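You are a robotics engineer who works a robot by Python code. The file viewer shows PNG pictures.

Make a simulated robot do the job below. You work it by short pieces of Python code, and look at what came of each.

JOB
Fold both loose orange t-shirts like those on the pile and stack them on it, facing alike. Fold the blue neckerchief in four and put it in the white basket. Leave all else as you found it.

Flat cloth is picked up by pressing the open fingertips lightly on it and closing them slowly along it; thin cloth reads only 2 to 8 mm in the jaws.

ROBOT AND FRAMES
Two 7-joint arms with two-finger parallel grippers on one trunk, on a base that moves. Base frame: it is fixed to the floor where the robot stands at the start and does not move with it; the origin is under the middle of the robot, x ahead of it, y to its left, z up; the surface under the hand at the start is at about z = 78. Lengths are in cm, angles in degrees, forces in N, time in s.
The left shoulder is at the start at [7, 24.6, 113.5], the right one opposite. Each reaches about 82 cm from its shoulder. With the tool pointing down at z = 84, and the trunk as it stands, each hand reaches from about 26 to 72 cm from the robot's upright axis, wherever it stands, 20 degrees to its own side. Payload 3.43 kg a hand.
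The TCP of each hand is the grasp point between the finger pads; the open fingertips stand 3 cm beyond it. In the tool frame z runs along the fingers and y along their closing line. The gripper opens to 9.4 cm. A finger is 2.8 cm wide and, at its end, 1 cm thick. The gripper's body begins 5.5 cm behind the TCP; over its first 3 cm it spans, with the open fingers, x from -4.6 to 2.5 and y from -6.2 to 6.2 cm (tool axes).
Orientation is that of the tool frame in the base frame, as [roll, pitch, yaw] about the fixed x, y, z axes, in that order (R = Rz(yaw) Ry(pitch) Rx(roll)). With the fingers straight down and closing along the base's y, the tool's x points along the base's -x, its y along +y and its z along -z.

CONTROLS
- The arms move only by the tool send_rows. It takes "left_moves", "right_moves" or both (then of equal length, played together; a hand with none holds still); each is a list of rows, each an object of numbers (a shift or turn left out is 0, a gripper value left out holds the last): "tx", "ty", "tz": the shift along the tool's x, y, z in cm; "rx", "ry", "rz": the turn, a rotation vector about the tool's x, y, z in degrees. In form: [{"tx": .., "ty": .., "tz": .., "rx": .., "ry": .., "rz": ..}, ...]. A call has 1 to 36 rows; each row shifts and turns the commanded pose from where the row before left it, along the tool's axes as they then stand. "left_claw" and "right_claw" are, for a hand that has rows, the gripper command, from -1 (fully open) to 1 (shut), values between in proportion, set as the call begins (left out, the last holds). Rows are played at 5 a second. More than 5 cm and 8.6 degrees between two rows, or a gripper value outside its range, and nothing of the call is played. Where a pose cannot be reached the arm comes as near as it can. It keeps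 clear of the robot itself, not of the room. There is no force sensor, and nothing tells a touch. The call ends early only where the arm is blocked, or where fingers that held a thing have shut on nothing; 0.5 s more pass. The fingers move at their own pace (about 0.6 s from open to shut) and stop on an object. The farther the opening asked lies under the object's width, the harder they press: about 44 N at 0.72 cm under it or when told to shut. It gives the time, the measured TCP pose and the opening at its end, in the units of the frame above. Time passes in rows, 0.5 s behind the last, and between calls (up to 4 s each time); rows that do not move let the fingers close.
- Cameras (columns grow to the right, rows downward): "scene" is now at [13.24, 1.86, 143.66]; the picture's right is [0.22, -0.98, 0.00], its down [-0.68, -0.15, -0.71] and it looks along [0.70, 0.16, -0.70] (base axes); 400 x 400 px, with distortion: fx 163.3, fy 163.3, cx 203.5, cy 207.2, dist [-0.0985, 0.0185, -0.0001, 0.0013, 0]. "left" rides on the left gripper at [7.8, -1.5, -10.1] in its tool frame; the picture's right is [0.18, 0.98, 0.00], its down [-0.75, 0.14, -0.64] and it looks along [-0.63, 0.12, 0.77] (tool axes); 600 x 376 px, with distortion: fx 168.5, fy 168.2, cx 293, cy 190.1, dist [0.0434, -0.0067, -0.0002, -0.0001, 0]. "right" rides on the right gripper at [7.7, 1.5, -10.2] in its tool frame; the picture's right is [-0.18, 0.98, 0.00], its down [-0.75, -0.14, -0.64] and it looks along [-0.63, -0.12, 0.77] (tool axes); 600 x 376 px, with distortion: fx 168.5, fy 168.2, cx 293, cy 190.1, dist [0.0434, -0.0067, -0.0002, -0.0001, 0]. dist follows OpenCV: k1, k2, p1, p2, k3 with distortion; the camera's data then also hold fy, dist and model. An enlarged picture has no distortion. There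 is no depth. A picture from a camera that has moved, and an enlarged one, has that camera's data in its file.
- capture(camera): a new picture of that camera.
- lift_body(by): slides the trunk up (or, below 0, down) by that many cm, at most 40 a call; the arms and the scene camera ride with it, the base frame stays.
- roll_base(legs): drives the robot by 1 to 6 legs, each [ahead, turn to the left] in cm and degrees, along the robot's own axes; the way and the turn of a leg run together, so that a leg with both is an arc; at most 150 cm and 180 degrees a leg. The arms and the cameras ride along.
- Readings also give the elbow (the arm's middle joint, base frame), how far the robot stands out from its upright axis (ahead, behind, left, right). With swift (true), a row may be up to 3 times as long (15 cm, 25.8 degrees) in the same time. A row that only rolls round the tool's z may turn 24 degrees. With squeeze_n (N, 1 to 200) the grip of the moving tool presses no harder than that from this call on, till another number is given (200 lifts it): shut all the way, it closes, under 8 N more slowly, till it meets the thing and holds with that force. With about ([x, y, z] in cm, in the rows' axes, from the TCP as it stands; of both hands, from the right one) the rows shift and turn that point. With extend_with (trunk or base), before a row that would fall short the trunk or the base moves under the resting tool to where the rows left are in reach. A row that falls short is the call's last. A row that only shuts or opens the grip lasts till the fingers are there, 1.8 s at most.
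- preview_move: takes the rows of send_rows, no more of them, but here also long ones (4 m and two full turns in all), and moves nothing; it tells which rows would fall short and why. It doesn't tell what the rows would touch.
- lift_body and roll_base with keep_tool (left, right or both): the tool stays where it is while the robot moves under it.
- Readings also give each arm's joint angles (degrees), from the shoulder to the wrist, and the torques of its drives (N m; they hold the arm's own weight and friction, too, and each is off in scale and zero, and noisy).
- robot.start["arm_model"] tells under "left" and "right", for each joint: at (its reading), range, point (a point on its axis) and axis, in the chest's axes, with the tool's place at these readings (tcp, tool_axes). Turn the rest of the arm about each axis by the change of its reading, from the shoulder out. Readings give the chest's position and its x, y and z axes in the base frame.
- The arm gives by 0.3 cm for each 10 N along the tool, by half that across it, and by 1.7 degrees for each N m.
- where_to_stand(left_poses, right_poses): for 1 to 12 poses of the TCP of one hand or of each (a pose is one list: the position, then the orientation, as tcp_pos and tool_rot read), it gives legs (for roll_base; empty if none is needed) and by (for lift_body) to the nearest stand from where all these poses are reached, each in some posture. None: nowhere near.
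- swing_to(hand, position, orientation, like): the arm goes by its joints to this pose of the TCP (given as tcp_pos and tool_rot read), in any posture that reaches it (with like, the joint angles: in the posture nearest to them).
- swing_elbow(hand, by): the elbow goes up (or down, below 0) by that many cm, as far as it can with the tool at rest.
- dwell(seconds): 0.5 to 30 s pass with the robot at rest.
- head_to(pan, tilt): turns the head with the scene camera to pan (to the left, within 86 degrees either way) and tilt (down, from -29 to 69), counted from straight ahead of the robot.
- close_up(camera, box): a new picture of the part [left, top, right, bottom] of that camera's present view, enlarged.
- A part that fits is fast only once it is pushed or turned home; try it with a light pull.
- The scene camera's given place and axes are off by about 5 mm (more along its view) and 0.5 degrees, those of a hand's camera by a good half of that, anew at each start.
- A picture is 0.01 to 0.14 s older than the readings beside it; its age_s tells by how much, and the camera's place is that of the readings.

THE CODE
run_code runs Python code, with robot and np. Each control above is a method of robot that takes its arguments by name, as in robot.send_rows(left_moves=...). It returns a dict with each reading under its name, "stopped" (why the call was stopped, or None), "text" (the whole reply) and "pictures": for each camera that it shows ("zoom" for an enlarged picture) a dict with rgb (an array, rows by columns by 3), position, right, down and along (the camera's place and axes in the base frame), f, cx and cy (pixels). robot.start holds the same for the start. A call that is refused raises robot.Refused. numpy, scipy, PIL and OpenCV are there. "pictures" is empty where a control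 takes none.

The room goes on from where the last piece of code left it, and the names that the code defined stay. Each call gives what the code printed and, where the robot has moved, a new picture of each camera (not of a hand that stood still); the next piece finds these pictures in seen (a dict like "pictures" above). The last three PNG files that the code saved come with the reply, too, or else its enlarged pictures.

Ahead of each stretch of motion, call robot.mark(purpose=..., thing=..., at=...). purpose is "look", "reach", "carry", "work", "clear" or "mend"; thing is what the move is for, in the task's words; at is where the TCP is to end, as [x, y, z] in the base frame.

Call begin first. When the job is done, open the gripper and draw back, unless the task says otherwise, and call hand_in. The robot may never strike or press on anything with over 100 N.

Request:
begin()

```text
The code runs in /workdir/runs/start0.
t: 0.0
left_tcp_pos: [50.17, 27.99, 136.23]
left_tool_rot: [180.0, 0.1, -180.0]
left_opening: 9.4
left_joint angles: [156.2, -4.9, -19.8, 43.8, 129.9, 151.9, 105.7]
left_joint torques: [16.19, 0.25, -2.3, -7.11, 0.16, -0.12, 0.09]
left_elbow: [21.2, 23.1, 138.8]
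right_tcp_pos: [48.35, -14.27, 130.3]
right_tool_rot: [179.6, 0.0, 179.8]
right_opening: 9.4
right_joint angles: [156.6, 14.1, 42.8, 65.9, 20.9, -130.1, 78.5]
right_joint torques: [12.72, 0.65, 2.6, -7.2, -0.1, 0.07, -0.08]
right_elbow: [20.3, -29.7, 138.8]
trunk travel left (down, up): [-71.5, 12.5]
robot x, y, heading: [-0.37, -0.08, 0.1]
stands out: [56.0, 27.0, 34.0, 38.0]
chest position: [0.01, 0.0, 113.46]
chest axes: [[1.0, 0.0, -0.0001], [0.0, 1.0, 0.0], [0.0001, 0.0, 1.0]]
head pan, tilt: [12.7, 44.4]
at 0 s; pictures: scene, right, left
```

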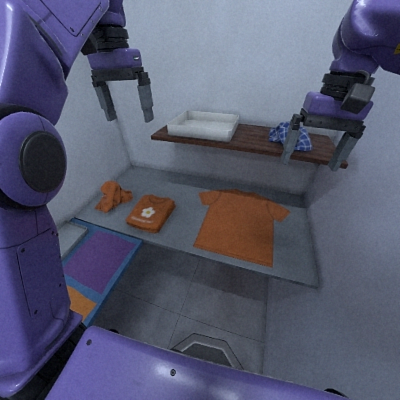

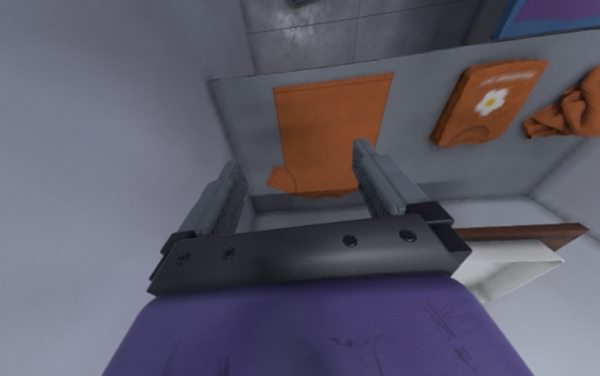

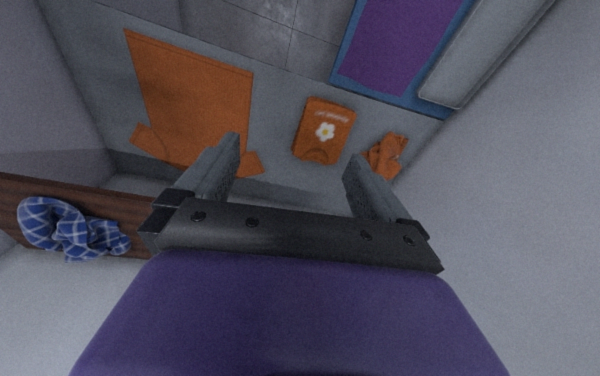

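```python
import os, cv2
from PIL import Image
print(os.getcwd())
print(robot.start.keys())
for k,v in robot.start.items():
    if k not in('pictures','text'): print(k, v)
for c,p in robot.start['pictures'].items():
    print(c,{k:(v if k!='rgb' else v.shape) for k,v in p.items()})
def save(p,name,s=1):
    im=Image.fromarray(p['rgb'] if isinstance(p,dict) else p)
    if s!=1: im=im.resize((int(im.width*s),int(im.height*s)),Image.LANCZOS)
    im.save(name)
Z={}
for n,b in dict(a=[80,160,200,260],b=[180,170,320,300],c=[140,80,340,200]).items():
    r=robot.close_up(camera='scene',box=b); Z[n]=r['pictures']['zoom']; print({k:(v if k!='rgb' else v.shape) for k,v in Z[n].items()})
    save(Z[n],n+'.png')
```

```text
/workdir/runs/start0
dict_keys(['stopped', 'text', 't', 'left_tcp_pos', 'left_tool_rot', 'left_opening', 'left_joint angles', 'left_joint torques', 'left_elbow', 'right_tcp_pos', 'right_tool_rot', 'right_opening', 'right_joint angles', 'right_joint torques', 'right_elbow', 'trunk travel left (down, up)', 'robot x, y, heading', 'stands out', 'chest position', 'chest axes', 'head pan, tilt', 'pictures', 'arm_model'])
stopped None
t 0.0
left_tcp_pos [50.17, 27.99, 136.23]
left_tool_rot [180.0, 0.1, -180.0]
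left_opening 9.4
left_joint angles [156.2, -4.9, -19.8, 43.8, 129.9, 151.9, 105.7]
left_joint torques [16.19, 0.25, -2.3, -7.11, 0.16, -0.12, 0.09]
left_elbow [21.2, 23.1, 138.8]
right_tcp_pos [48.35, -14.27, 130.3]
right_tool_rot [179.6, 0.0, 179.8]
right_opening 9.4
right_joint angles [156.6, 14.1, 42.8, 65.9, 20.9, -130.1, 78.5]
right_joint torques [12.72, 0.65, 2.6, -7.2, -0.1, 0.07, -0.08]
right_elbow [20.3, -29.7, 138.8]
trunk travel left (down, up) [-71.5, 12.5]
robot x, y, heading [-0.37, -0.08, 0.1]
stands out [56.0, 27.0, 34.0, 38.0]
chest position [0.01, 0.0, 113.46]
chest axes [[1.0, 0.0, -0.0001], [0.0, 1.0, 0.0], [0.0001, 0.0, 1.0]]
head pan, tilt [12.7, 44.4]
arm_model {'left': {'at': [156.17, -4.92, -19.77, 43.8, 129.95, 151.9, 105.71], 'range': [[-66.0, 170.0], [-23.0, 147.0], [-147.0, 147.0], [2.0, 144.0], [-164.0, 164.0], [-164.0, 164.0], [-172.0, 172.0]], 'point': [[6.98, 17.71, 0.01], [6.98, 24.63, 0.01], [10.48, 23.88, 7.92], [21.22, 23.14, 25.35], [29.75, 24.08, 32.4], [50.1, 27.98, 41.8], [50.11, 27.98, 36.3]], 'axis': [[0.0, -1.0, 0.0], [-0.9148, 0.0, 0.4039], [-0.4024, 0.0858, -0.9114], [-0.2768, 0.9376, 0.2104], [-0.8944, -0.1713, -0.4132], [-0.8345, 0.2347, 0.4985], [-0.0021, -0.0003, 1.0]], 'slides': [False, False, False, False, False, False, False], 'tcp': [50.14, 27.98, 22.8], 'tool_axes': [[-1.0, 0.0005, -0.0021], [0.0005, 1.0, 0.0003], [0.0021, 0.0003, -1.0]]}, 'right': {'at': [156.6, 14.09, 42.8, 65.86, 20.86, -130.09, 78.48], 'range': [[-66.0, 170.0], [-23.0, 147.0], [-147.0, 147.0], [2.0, 144.0], [-164.0, 164.0], [-164.0, 164.0], [-172.0, 172.0]], 'point': [[6.98, -17.71, 0.01], [6.98, -24.63, 0.01], [10.33, -26.74, 7.74], [20.33, -29.73, 25.37], [29.38, -25.81, 30.48], [48.3, -14.4, 35.87], [48.3, -14.36, 30.37]], 'axis': [[0.0, -1.0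, 0.0], [0.9178, 0.0, -0.3971], [0.3851, -0.2435, 0.8901], [-0.5527, 0.7116, 0.4338], [0.8319, 0.5018, 0.2368], [0.8482, -0.1731, -0.5007], [0.0008, 0.0068, -1.0]], 'slides': [False, False, False, False, False, False, False], 'tcp': [48.32, -14.27, 16.87], 'tool_axes': [[-1.0, 0.0042, -0.0008], [0.0041, 1.0, 0.0068], [0.0008, 0.0068, -1.0]]}}
scene {'position': array([ 13.24,   1.86, 143.66]), 'right': array([ 0.2202, -0.9755,  0.    ]), 'down': array([-0.6824, -0.154 , -0.7145]), 'along': array([ 0.697 ,  0.1574, -0.6996]), 'f': 163.3, 'cx': 203.5, 'cy': 207.2, 'fy': 163.3, 'dist': array([-0.0985,  0.0185, -0.0001,  0.0013,  0.    ]), 'model': 'radial', 'age_s': 0.029, 'rgb': (400, 400, 3)}
right {'position': array([ 40.69, -12.93, 140.42]), 'right': array([0.188 , 0.9821, 0.0067]), 'down': array([ 0.7527, -0.1484,  0.6414]), 'along': array([ 0.631 , -0.1156, -0.7672]), 'f': 168.5, 'cx': 293.0, 'cy': 190.1, 'fy': 168.2, 'dist': array([ 0.0434, -0.0067, -0.0002, -0.0001,  0.    ]), 'model': 'radial', 'age_s': 0.026, 'rgb': (376, 600, 3)}
left {'position': array([ 42.21,  26.56, 146.23]), 'right': array([-1.835e-01,  9.830e-01, -3.000e-04]), 'down': array([0.7525, 0.1407, 0.6434]), 'along': array([ 0.6325,  0.1178, -0.7655]), 'f': 168.5, 'cx': 293.0, 'cy': 190.1, 'fy': 168.2, 'dist': array([ 0.0434, -0.0067, -0.0002, -0.0001,  0.    ]), 'model': 'radial', 'age_s': 0.018, 'rgb': (376, 600, 3)}
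{'position': array([ 13.24,   1.86, 143.66]), 'right': array([ 0.2202, -0.9755,  0.    ]), 'down': array([-0.6824, -0.154 , -0.7145]), 'along': array([ 0.697 ,  0.1574, -0.6996]), 'f': 505.6, 'cx': 410.7, 'cy': 190.5, 'age_s': 0.029, 'rgb': (400, 400, 3)}
{'position': array([ 13.24,   1.86, 143.66]), 'right': array([ 0.2202, -0.9755,  0.    ]), 'down': array([-0.6824, -0.154 , -0.7145]), 'along': array([ 0.697 ,  0.1574, -0.6996]), 'f': 434.4, 'cx': 64.9, 'cy': 118.5, 'age_s': 0.029, 'rgb': (400, 400, 3)}
{'position': array([ 13.24,   1.86, 143.66]), 'right': array([ 0.2202, -0.9755,  0.    ]), 'down': array([-0.6824, -0.154 , -0.7145]), 'along': array([ 0.697 ,  0.1574, -0.6996]), 'f': 294.8, 'cx': 123.9, 'cy': 335.3, 'age_s': 0.029, 'rgb': (400, 400, 3)}
at 0 s; pictures: a.png, b.png, c.png
```

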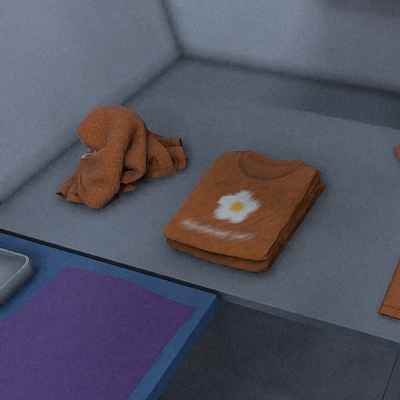

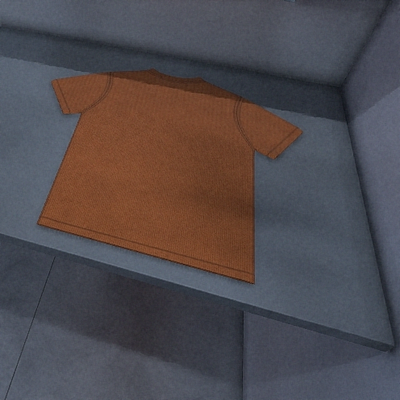

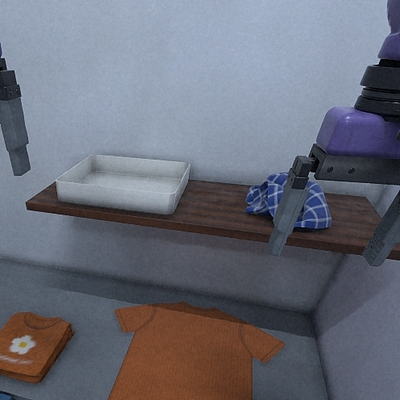

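```python
from scipy.spatial.transform import Rotation as Rot
def KD(p):
    K=np.array([[p['f'],0,p['cx']],[0,p.get('fy',p['f']),p['cy']],[0,0,1.]])
    D=np.array(p.get('dist',np.zeros(5)),float); return K,D
def ray(p,u,v):
    K,D=KD(p)
    x,y=cv2.undistortPointsIter(np.array([[[u,v]]],float),K,D,None,None,(cv2.TERM_CRITERIA_COUNT|cv2.TERM_CRITERIA_EPS,100,1e-9))[0,0]
    d=x*np.array(p['right'])+y*np.array(p['down'])+np.array(p['along']); return np.array(p['position'],float),d/np.linalg.norm(d)
def onz(p,u,v,z):
    o,d=ray(p,u,v); return o+d*(z-o[2])/d[2]
def proj(p,P):
    P=np.atleast_2d(np.array(P,float))-p['position']
    z=P@p['along']; x=P@p['right']/z; y=P@p['down']/z
    K,D=KD(p); r2=x*x+y*y
    k=1+D[0]*r2+D[1]*r2**2+D[4]*r2**3
    xd=x*k+2*D[2]*x*y+D[3]*(r2+2*x*x); yd=y*k+D[2]*(r2+2*y*y)+2*D[3]*x*y
    uv=np.stack([K[0,0]*xd+K[0,2],K[1,1]*yd+K[1,2]],1); uv[(z<=0)|(r2>5.5)]=-1000
    return uv
def tri(obs):
    A=np.zeros((3,3));b=np.zeros(3);R=[]
    for p,u,v in obs:
        o,d=ray(p,u,v);M=np.eye(3)-np.outer(d,d);A+=M;b+=M@o;R.append((o,M))
    X=np.linalg.solve(A,b);return X,[round(float(np.linalg.norm(M@(X-o))),2) for o,M in R]
def ortho(p,x0,x1,y0,y1,z,s=8,grid=10,name=None,gain=1.4):
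    H=int((x1-x0)*s);W=int((y1-y0)*s)
    X,Y=np.meshgrid(x1-np.arange(H)/s,y1-np.arange(W)/s,indexing='ij')
    uv=proj(p,np.stack([X.ravel(),Y.ravel(),np.full(X.size,z)],1)).astype(np.float32)
    im=cv2.remap(p['rgb'],uv[:,0].reshape(H,W),uv[:,1].reshape(H,W),cv2.INTER_CUBIC)
    im=np.clip(im*gain,0,255).astype(np.uint8)
    if grid:
        ov=im.copy()
        for x in range(int(np.ceil(x0/grid)*grid),int(x1)+1,grid):
            r=int((x1-x)*s);cv2.line(ov,(0,r),(W,r),(255,255,255),1)
        for y in range(int(np.ceil(y0/grid)*grid),int(y1)+1,grid):
            c=int((y1-y)*s);cv2.line(ov,(c,0),(c,H),(255,255,255),1)
        im=cv2.addWeighted(im,.75,ov,.25,0)
        for x in range(int(np.ceil(x0/grid)*grid),int(x1)+1,grid):
            cv2.putText(im,str(x),(2,int((x1-x)*s)+4),0,.42,(255,255,0),1)
        for y in range(int(np.ceil(y0/grid)*grid),int(y1)+1,grid):
            cv2.putText(im,str(y),(int((y1-y)*s)-10,12),0,.42,(255,255,0),1)
    if name: Image.fromarray(im).save(name)
    return im
S0=robot.start['pictures']
for c in S0: ortho(S0[c],20,130,-70,120,78,s=6,name='o_'+c+'.png')
```

```text
at 0 s; pictures: o_scene.png, o_right.png, o_left.png
```

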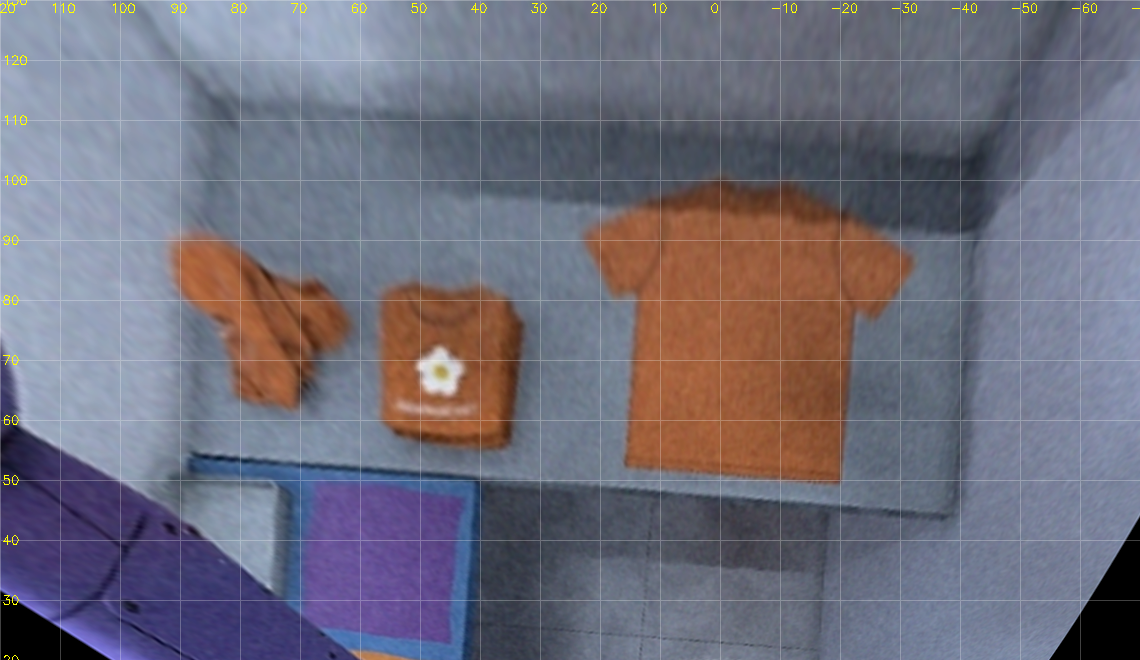

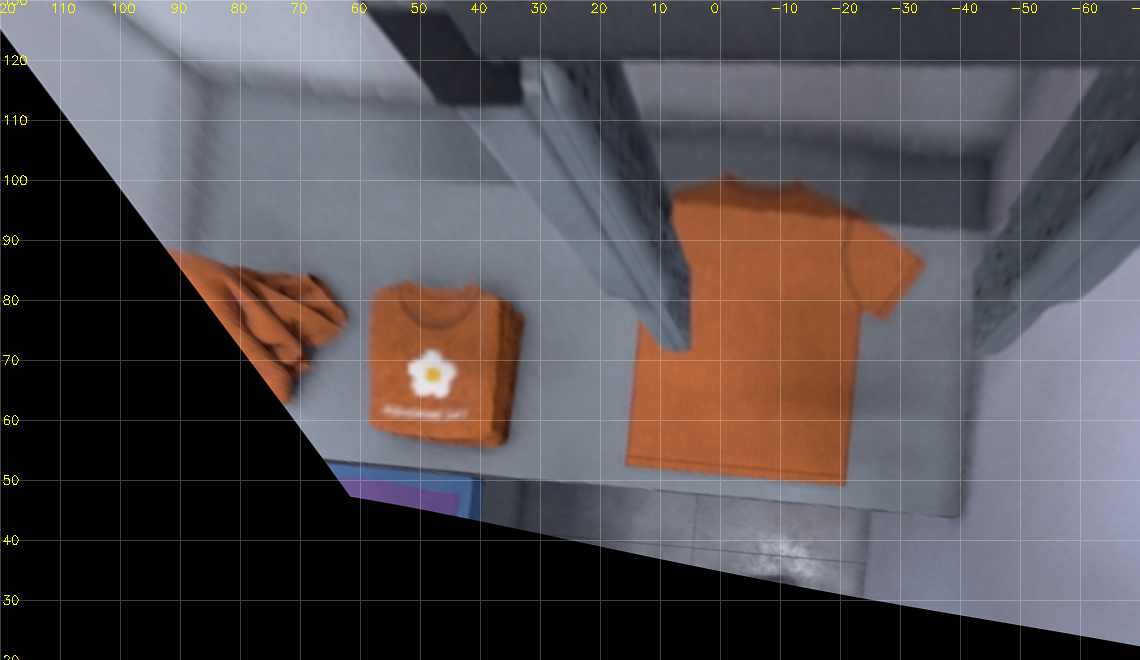

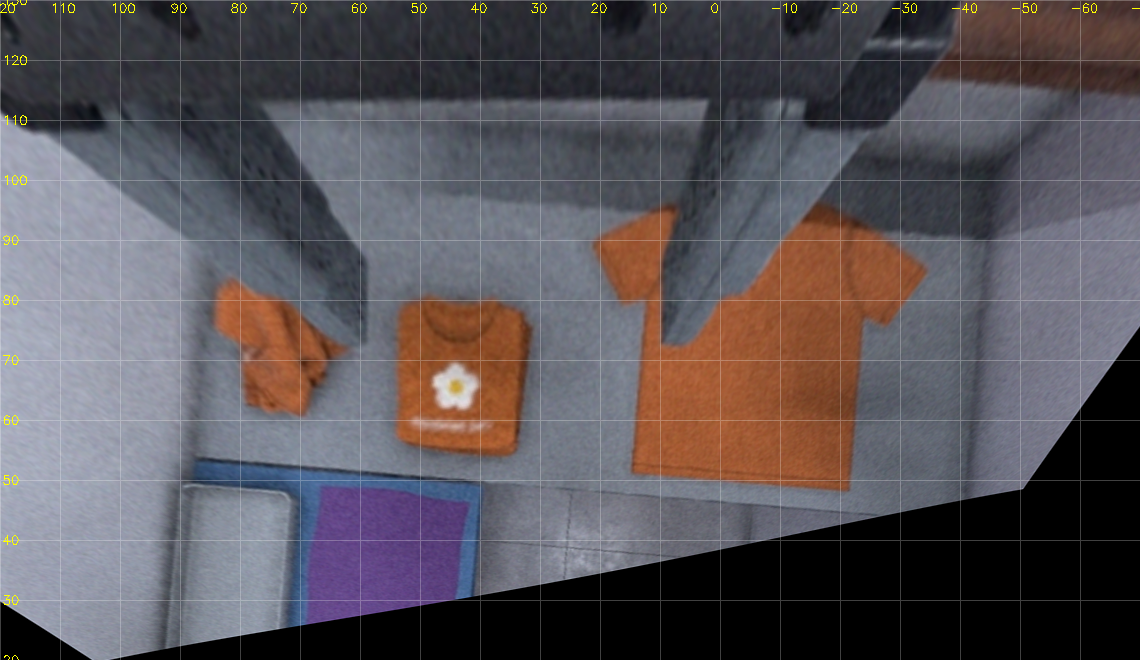

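```python
def zoom(cam,box,name=None,s=2,gain=1.3):
    p=robot.close_up(camera=cam,box=box)['pictures']['zoom']
    if name: save(np.clip(p['rgb']*gain,0,255).astype(np.uint8),name,s)
    return p
Z['lp']=zoom('left',[280,85,380,175],'a.png')
Z['rp']=zoom('right',[420,45,600,160],'b.png')
Z['sp']=zoom('scene',[118,180,185,247],'c.png')
print([Z[k]['rgb'].shape for k in Z])
```

```text
[(400, 400, 3), (400, 400, 3), (400, 400, 3), (377, 600, 3), (377, 600, 3), (400, 400, 3)]
at 0 s; pictures: a.png, b.png, c.png
```

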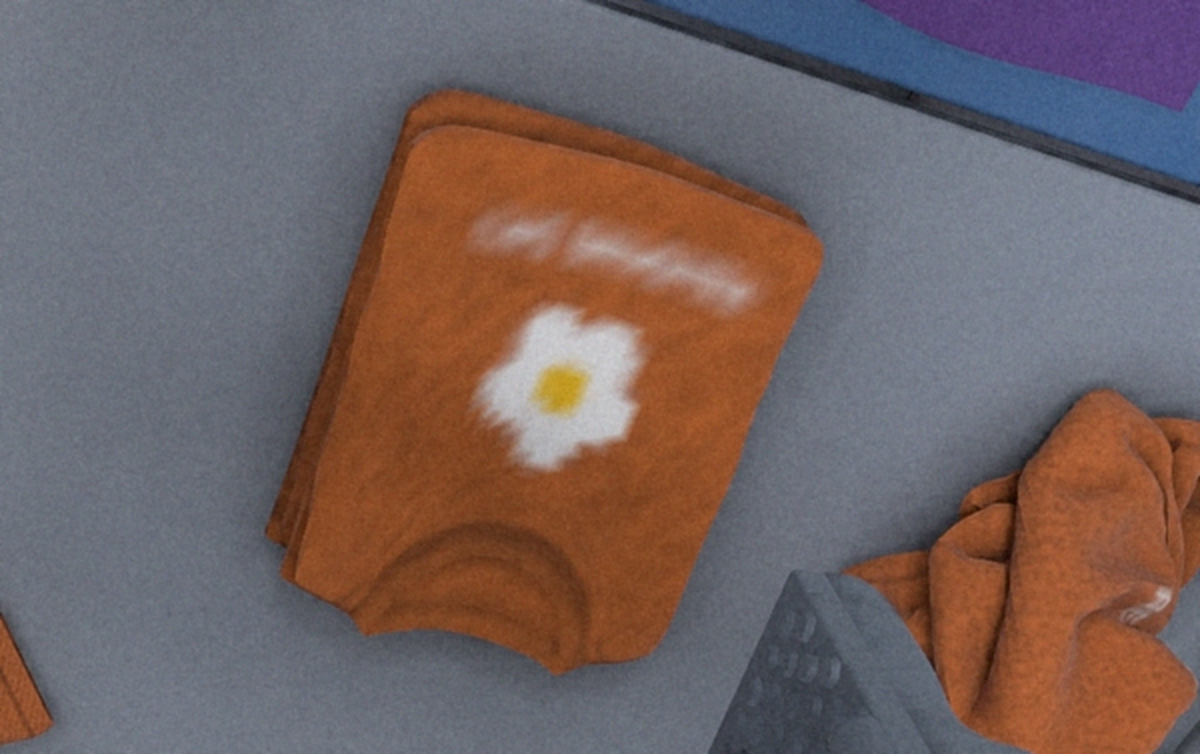

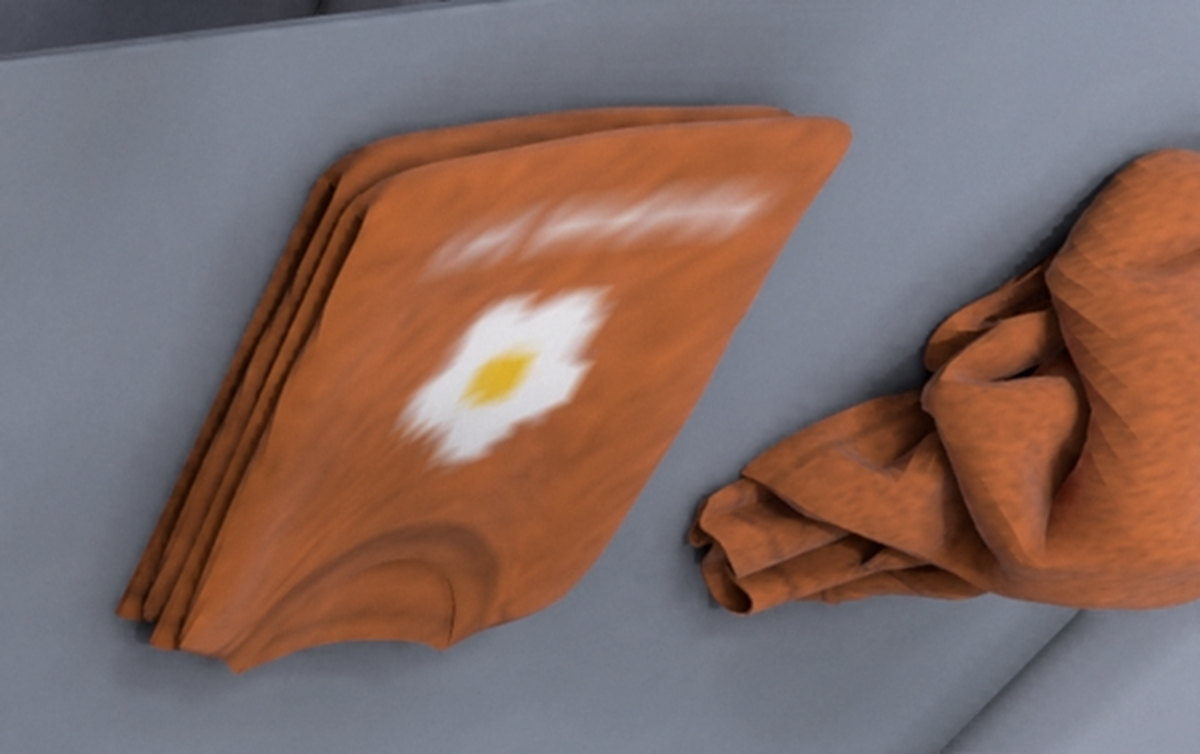

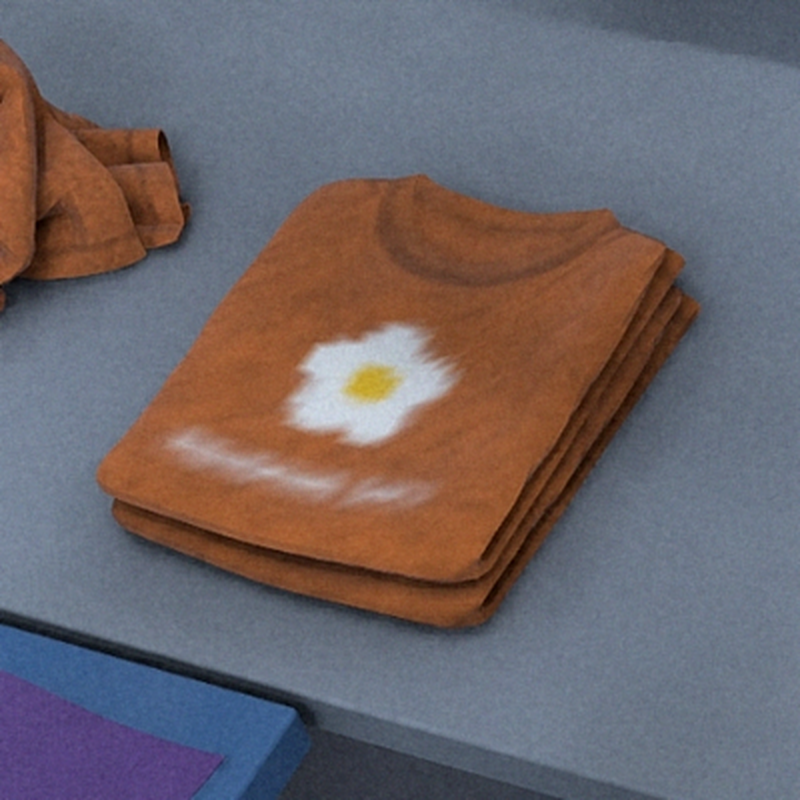

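```python
Z['lk']=zoom('left',[0,165,160,275],'a.png')
Z['lc']=zoom('left',[345,115,425,195],'b.png')
Z['sk']=zoom('scene',[255,105,355,185],'c.png')
```

```text
at 0 s; pictures: a.png, b.png, c.png
```

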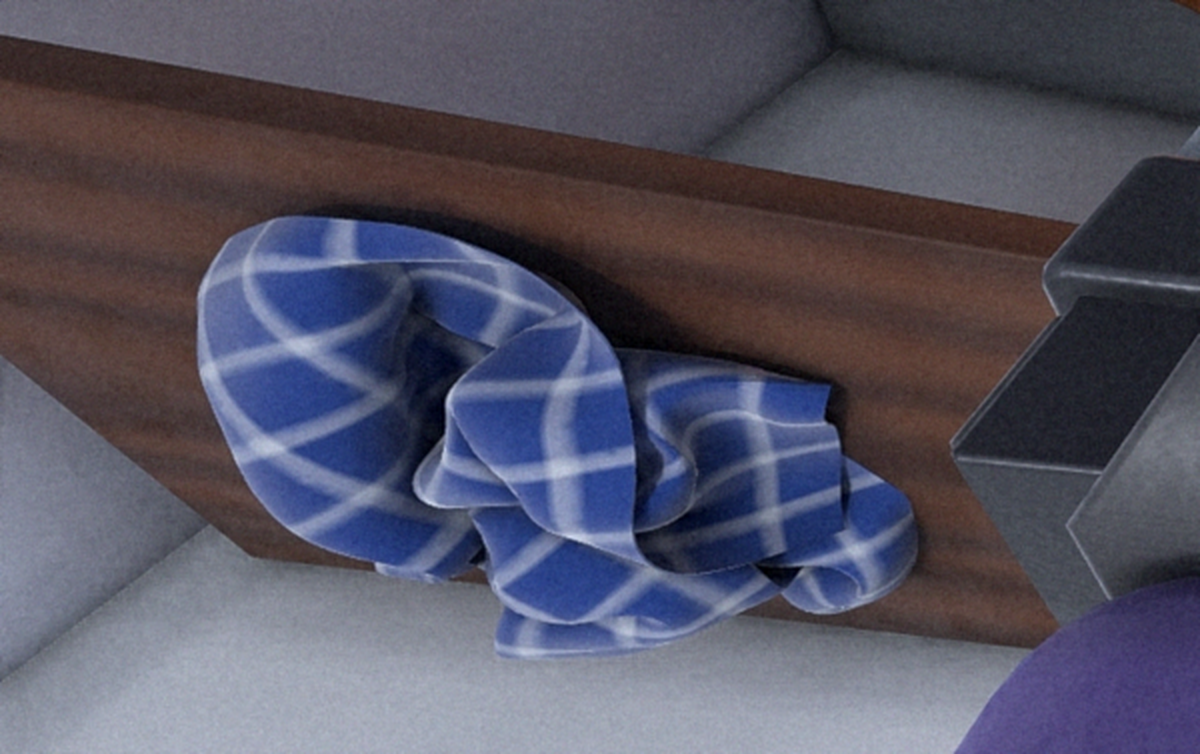

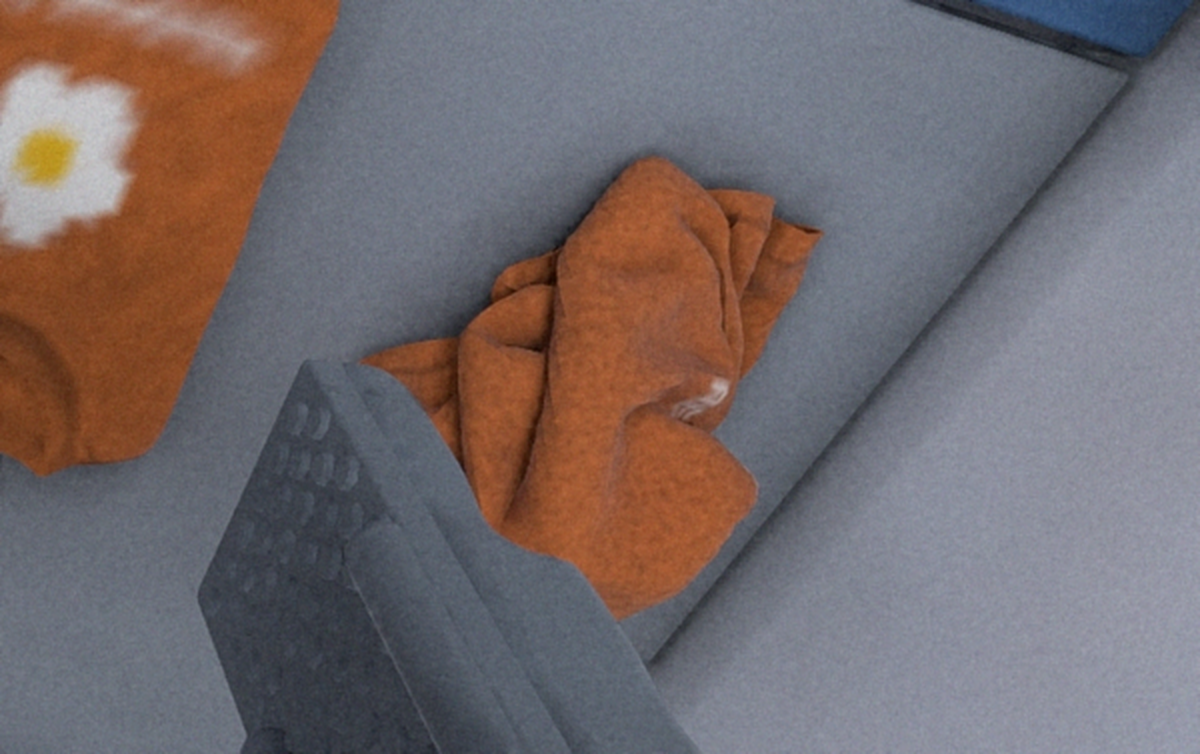

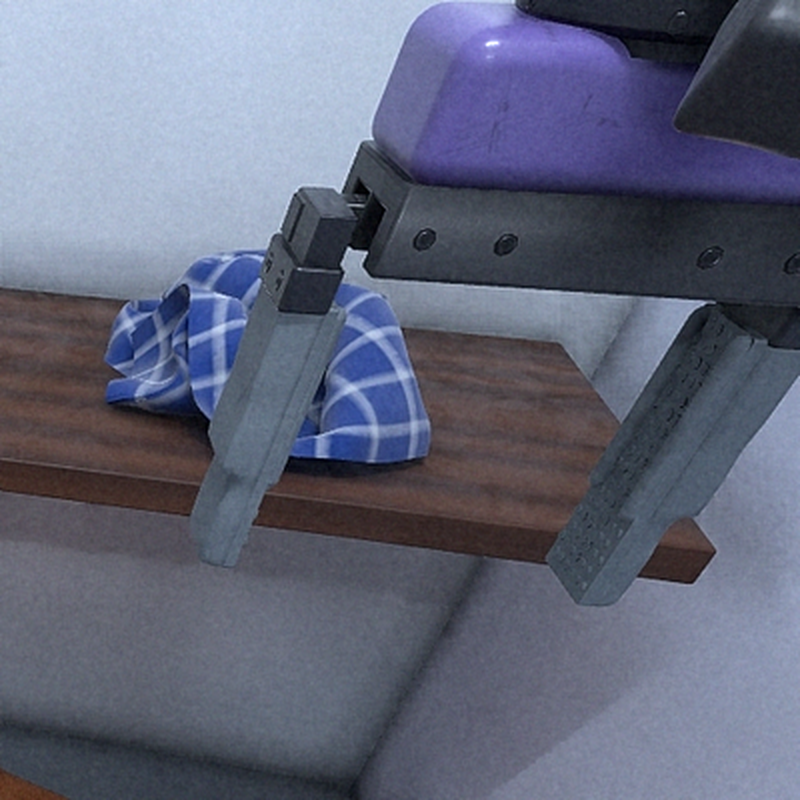

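```python
Z['rs']=zoom('right',[440,205,600,310],'a.png')
Z['ss']=zoom('scene',[145,85,245,185],'b.png')
Z['sl']=zoom('scene',[40,200,200,360],'c.png')
```

```text
at 0 s; pictures: a.png, b.png, c.png
```

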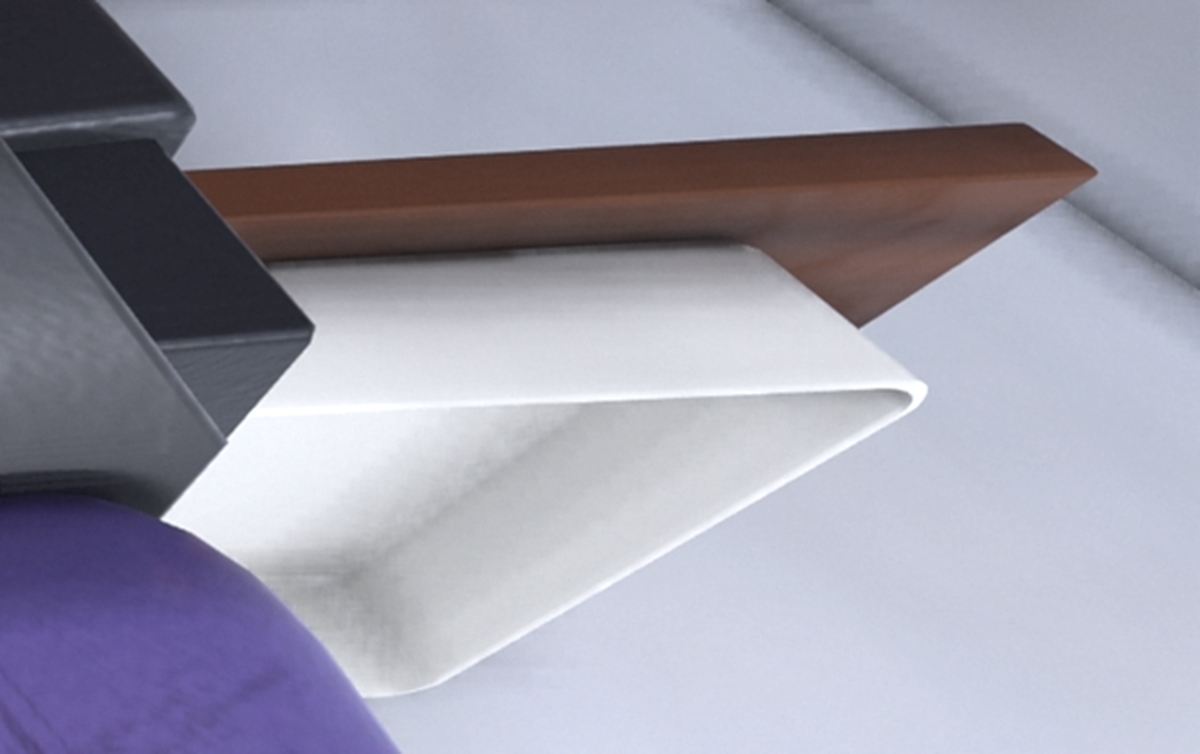

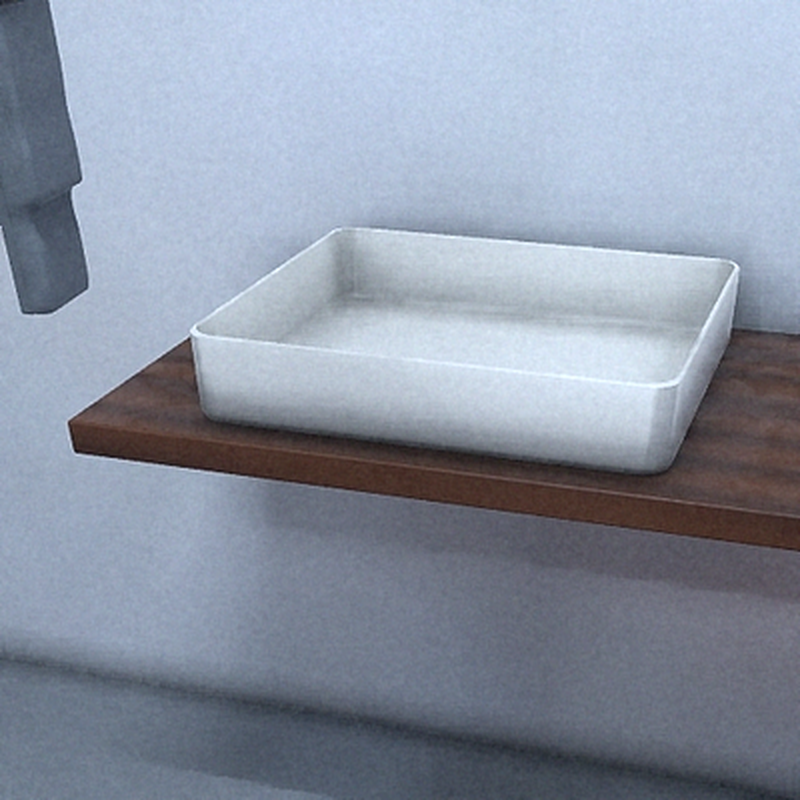

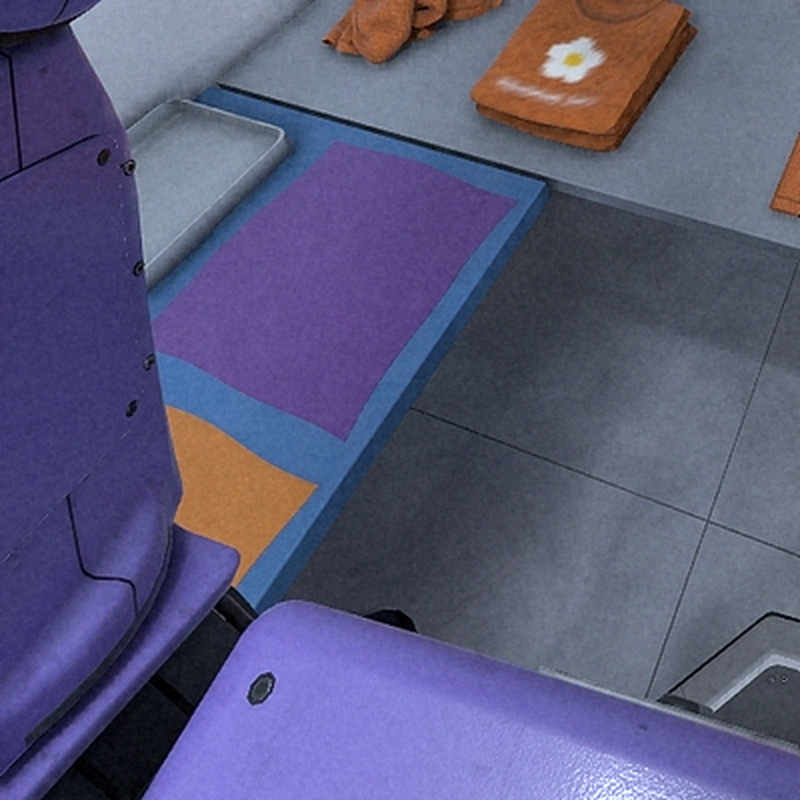

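```python
def h(p,u,v,s=2): return (p,(u+.5)/s-.5,(v+.5)/s-.5)
np.set_printoptions(precision=2,suppress=True,linewidth=160)
print('shelf FL top',tri([h(Z['rs'],1097,173),h(Z['ss'],68,421)]))
print('shelf FL bot',tri([h(Z['rs'],1024,124),h(Z['ss'],74,453)]))
print('basket FL rim',tri([h(Z['rs'],925,385),h(Z['ss'],193,331)]))
print('basket BL rim',tri([h(Z['rs'],425,688),h(Z['ss'],340,229)]))
print('kerchief corner',tri([h(Z['lk'],830,384),h(Z['sk'],106,402)]))
print('flower',tri([h(Z['lp'],561,388),h(Z['rp'],499,376),h(Z['sp'],373,382)]))
print('collar R',tri([h(Z['lp'],366,635),h(Z['rp'],238,673),h(Z['sp'],611,210)]))
print('collar L',tri([h(Z['lp'],559,674),h(Z['rp'],444,650),h(Z['sp'],421,175)]))
print('pile bot R',tri([h(Z['lp'],266,535),h(Z['rp'],117,613),h(Z['sp'],699,306)]))
print('hem R',tri([(S0['left'],124,29),(S0['right'],273.5,88),h(Z['b'],254,283,1)]))
print('hem L',tri([(S0['left'],253.5,72.5),(S0['right'],394,72),h(Z['b'],38,224,1)]))
zs=tri([h(Z['rs'],1097,173),h(Z['ss'],68,421)])[0][2]
for n,(u,v) in dict(FR=(716,552),BR=(558,343)).items(): print(n,onz(*h(Z['sk'],u,v),zs))
for u,v in [(193,331),(340,229),(738,264),(675,385)]: print(onz(*h(Z['ss'],u,v),zs+6))
```

```text
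shelf FL top (array([ 82.99,  43.33, 116.2 ]), [0.69, 0.69])
shelf FL bot (array([ 83.01,  43.44, 114.25]), [0.72, 0.72])
basket FL rim (array([ 84.71,  34.82, 121.34]), [0.6, 0.6])
basket BL rim (array([110.02,  33.56, 121.07]), [0.67, 0.67])
kerchief corner (array([ 83.66, -10.14, 117.57]), [0.27, 0.27])
flower (array([64.75, 43.3 , 82.35]), [0.59, 0.95, 0.39])
collar R (array([79.39, 37.56, 81.5 ]), [0.63, 1.02, 0.44])
collar L (array([79.87, 48.16, 81.55]), [0.72, 1.17, 0.53])
pile bot R (array([75.88, 31.73, 79.11]), [0.57, 0.88, 0.47])
hem R (array([ 48.74, -20.07,  79.39]), [0.39, 0.46, 0.34])
hem L (array([51.58, 15.24, 79.33]), [0.52, 0.69, 0.19])
FR [ 74.02 -38.74 116.2 ]
BR [103.69 -41.07 116.2 ]
[ 80.08  32.66 122.2 ]
[102.5   31.09 122.2 ]
[ 99.96   4.08 122.2 ]
[ 77.51   5.79 122.2 ]
at 0 s; pictures: none, as the robot has not moved
```

```python
sc=S0['scene']
print('floor/right wall',onz(sc,268,280,0),onz(sc,264,360,0),onz(S0['right'],243,2,0),onz(S0['right'],255,72,0))
for z in (10,20,30): print('base front',onz(sc,192,333,z),onz(sc,224,340,z),onz(sc,172,349,z),onz(sc,241,367,z))
Z['sb']=zoom('scene',[130,270,330,400],'a.png',gain=1.8)
Z['rf']=zoom('right',[180,0,420,110],'b.png',gain=1.6)
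Z['lf']=zoom('left',[0,0,240,170],'c.png',gain=1.6)
```

```text
floor/right wall [ 79.12 -41.68   0.  ] [ 21.54 -37.93   0.  ] [ 18.63 -35.66   0.  ] [ 49.05 -39.68   0.  ]
base front [25.93 12.82 10.  ] [26.67 -8.91 10.  ] [14.14 23.07 10.  ] [ 14.73 -21.22  10.  ]
base front [24.98 12.   20.  ] [25.66 -8.11 20.  ] [14.07 21.48 20.  ] [ 14.62 -19.49  20.  ]
base front [24.03 11.18 30.  ] [24.66 -7.3  30.  ] [14.01 19.9  30.  ] [ 14.51 -17.76  30.  ]
at 0 s; pictures: a.png, b.png, c.png
```

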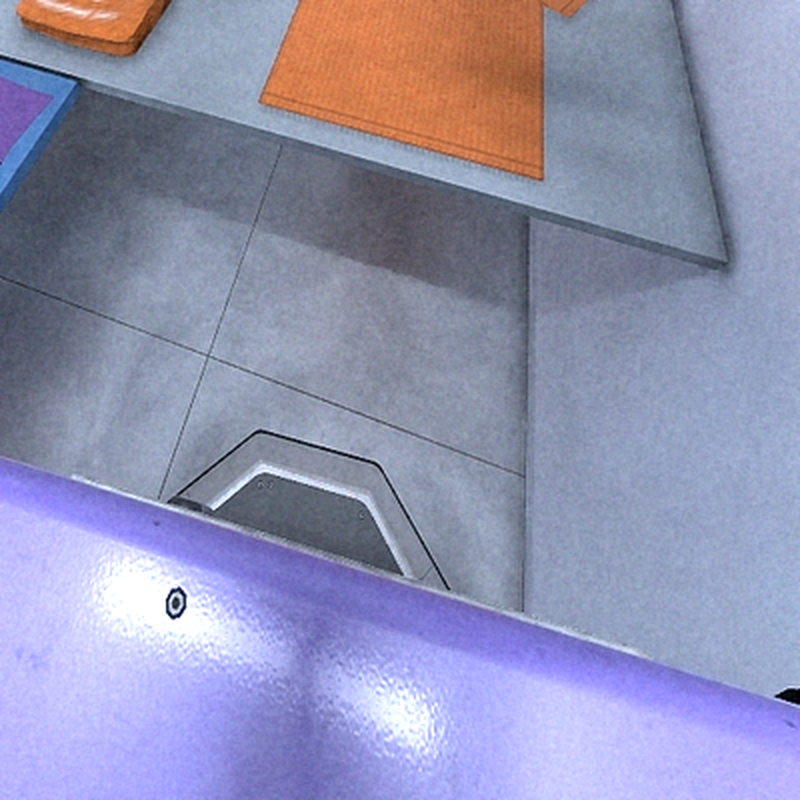

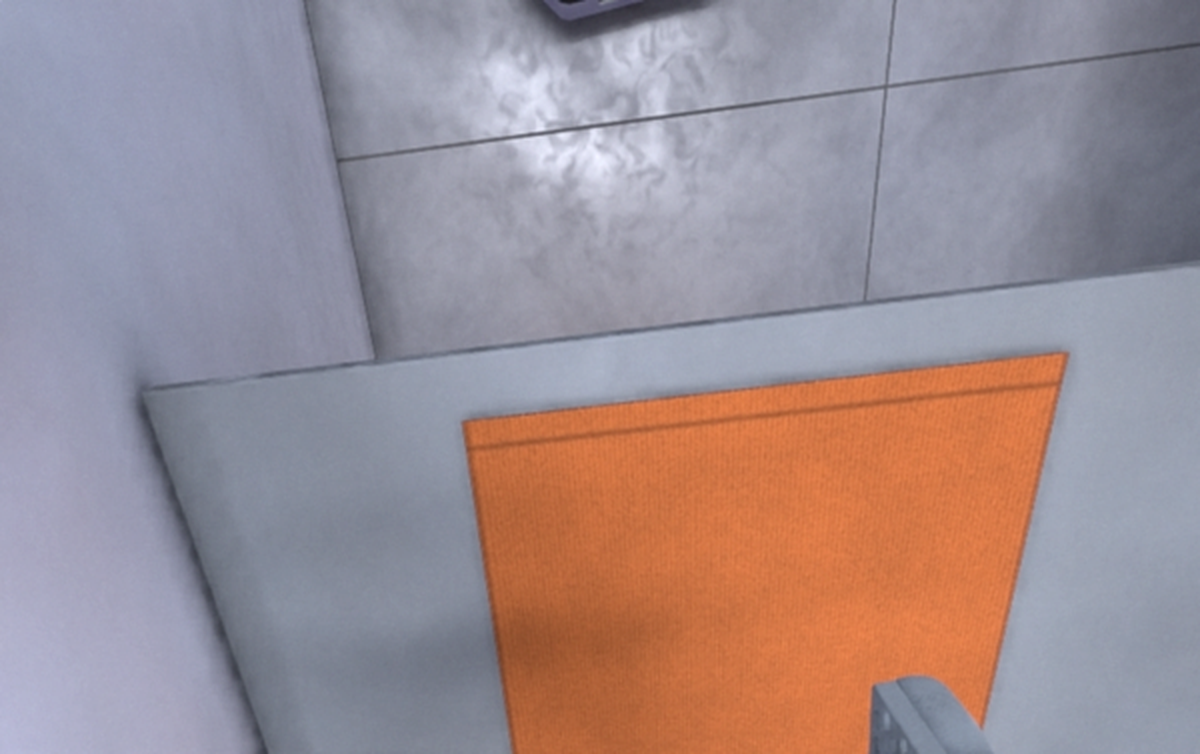

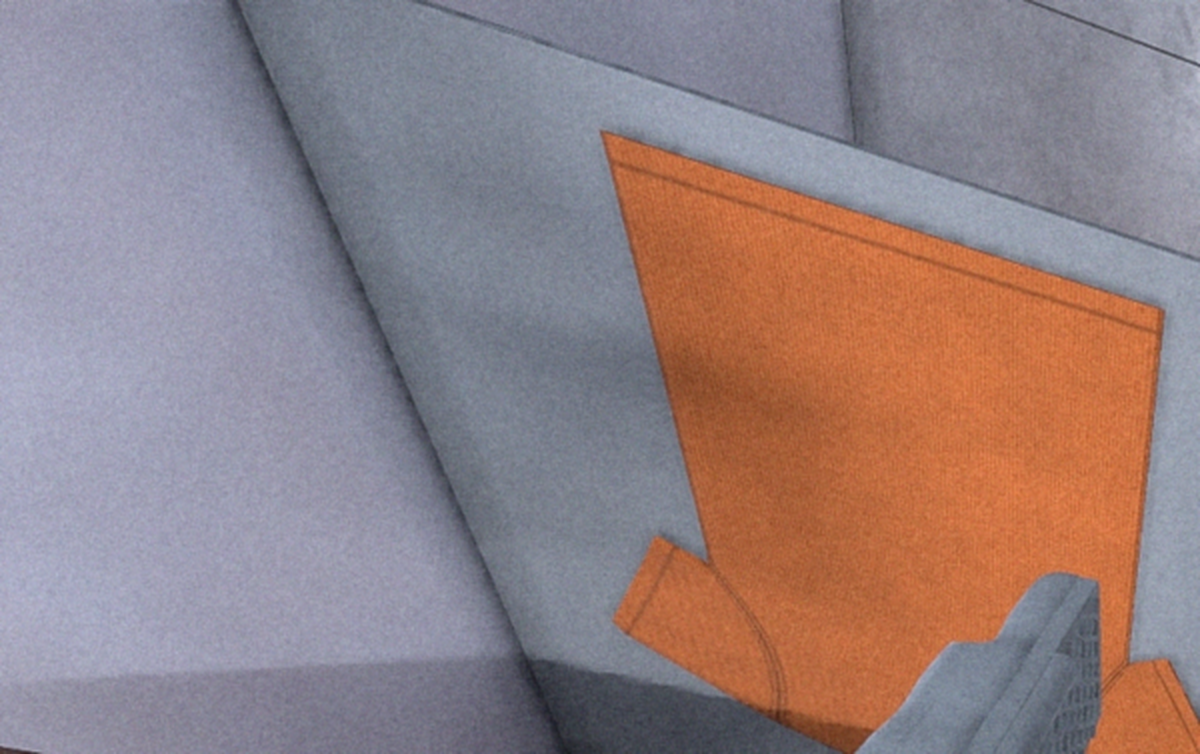

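```python
print('corner',tri([h(Z['sb'],727,263),h(Z['rf'],144,392)]))
print('hemR',tri([h(Z['sb'],543,179),h(Z['rf'],463,421),h(Z['lf'],600,129)]))
print('hemL',tri([h(Z['sb'],259,101),h(Z['rf'],1069,352),h(Z['lf'],1165,311)]))
print('tile',tri([h(Z['sb'],209,355),h(Z['rf'],886,87)]))
for p,pts in ((Z['sb'],[(80,82),(727,263)]),(Z['rf'],[(1199,263),(144,392)]),(Z['lf'],[(1199,258),(420,0)])):
    A,B=[onz(*h(p,*q),78.5) for q in pts]; print(A,B,np.degrees(np.arctan2(A[0]-B[0],A[1]-B[1])))
r=robot.preview_move(right_moves=[dict(tz=40,tx=-10)])
print(r['text']); print([k for k in r])
print(robot.where_to_stand(left_poses=[[86,18,81,180,0,180]],right_poses=[[54,12,81,180,0,180]])['text'])
```

```text
corner (array([ 44.18, -39.21,  77.71]), [0.41, 0.41])
hemR (array([ 48.53, -20.07,  79.75]), [0.53, 0.6, 0.5])
hemL (array([51.69, 15.31, 79.37]), [0.17, 0.64, 0.5])
tile (array([36.51, 25.79,  2.35]), [0.18, 0.18])
[49.56 39.91 78.5 ] [ 43.9  -38.29  78.5 ] 4.136726315510049
[49.49 22.26 78.5 ] [ 43.99 -39.28  78.5 ] 5.108232028407406
[47.76 17.32 78.5 ] [ 43.89 -29.23  78.5 ] 4.751472089632919
every row is in reach
['stopped', 'text', 'every row is in reach', 'pictures']
legs: [[30.0, 0.0]]
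by: -10.0
at 0 s; pictures: scene
```

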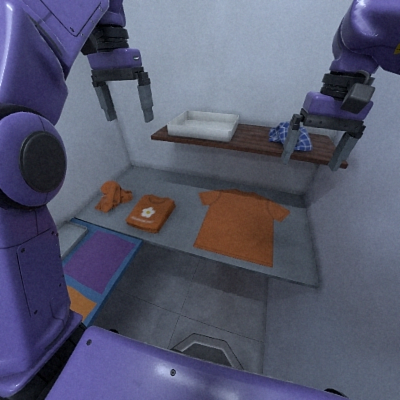

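```python
TH=np.radians(-4.6); RT=Rot.from_euler('z',TH).as_matrix()
def W(p): return RT@np.array(p,float)       # table frame -> base frame
def T(p): return RT.T@np.array(p,float)
def orthoT(p,a0,a1,b0,b1,z,s=10,grid=5,name=None,gain=1.4):
    q=dict(p)
    for k in ('position','right','down','along'): q[k]=T(p[k])
    return ortho(q,a0,a1,b0,b1,z,s,grid,name,gain)
def ozT(p,u,v,z,s=1): return T(onz(*h(p,u,v,s),z))
def triT(obs):
    X,e=tri(obs); return T(X),e
AM=robot.start['arm_model']
def fk(side,q):
    m=AM[side]; R=np.eye(3); t=np.zeros(3); pts=[]
    for i in range(7):
        p=np.array(m['point'][i]); ax=np.array(m['axis'][i]); ax=ax/np.linalg.norm(ax)
        pts.append(R@p+t)
        Ri=Rot.from_rotvec(ax*np.radians(q[i]-m['at'][i])).as_matrix()
        t=R@(p-Ri@p)+t; R=R@Ri
    return R@np.array(m['tcp'])+t, R@np.array(m['tool_axes']).T, np.array(pts)
from scipy.optimize import least_squares
def ik(side,p,R,q0,w=1e-3):
    lo,hi=np.array(AM[side]['range']).T
    def f(q):
        a,B,_=fk(side,q); return np.r_[a-p,20*Rot.from_matrix(R.T@B).as_rotvec(),w*(q-q0)]
    s=least_squares(f,np.clip(q0,lo+.01,hi-.01),bounds=(lo,hi)); return s.x,np.linalg.norm(s.fun[:6])
for sd in AM:
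    a,B,P=fk(sd,AM[sd]['at']); print(sd,np.linalg.norm(P[3]-P[1]),np.linalg.norm(P[5]-P[3]),np.linalg.norm(a-P[5]))
orthoT(Z['b'],40,110,-40,40,78.7,name='a.png')
orthoT(Z['lp'],45,85,30,70,82,s=20,name='b.png')
orthoT(Z['sp'],45,85,30,70,82,s=20,name='c.png')
```

```text
left 29.105210873656283 33.586939425913755 19.0000421052165
right 29.109484708596266 33.5794550283354 19.000455257703692
at 0 s; pictures: a.png, b.png, c.png
```

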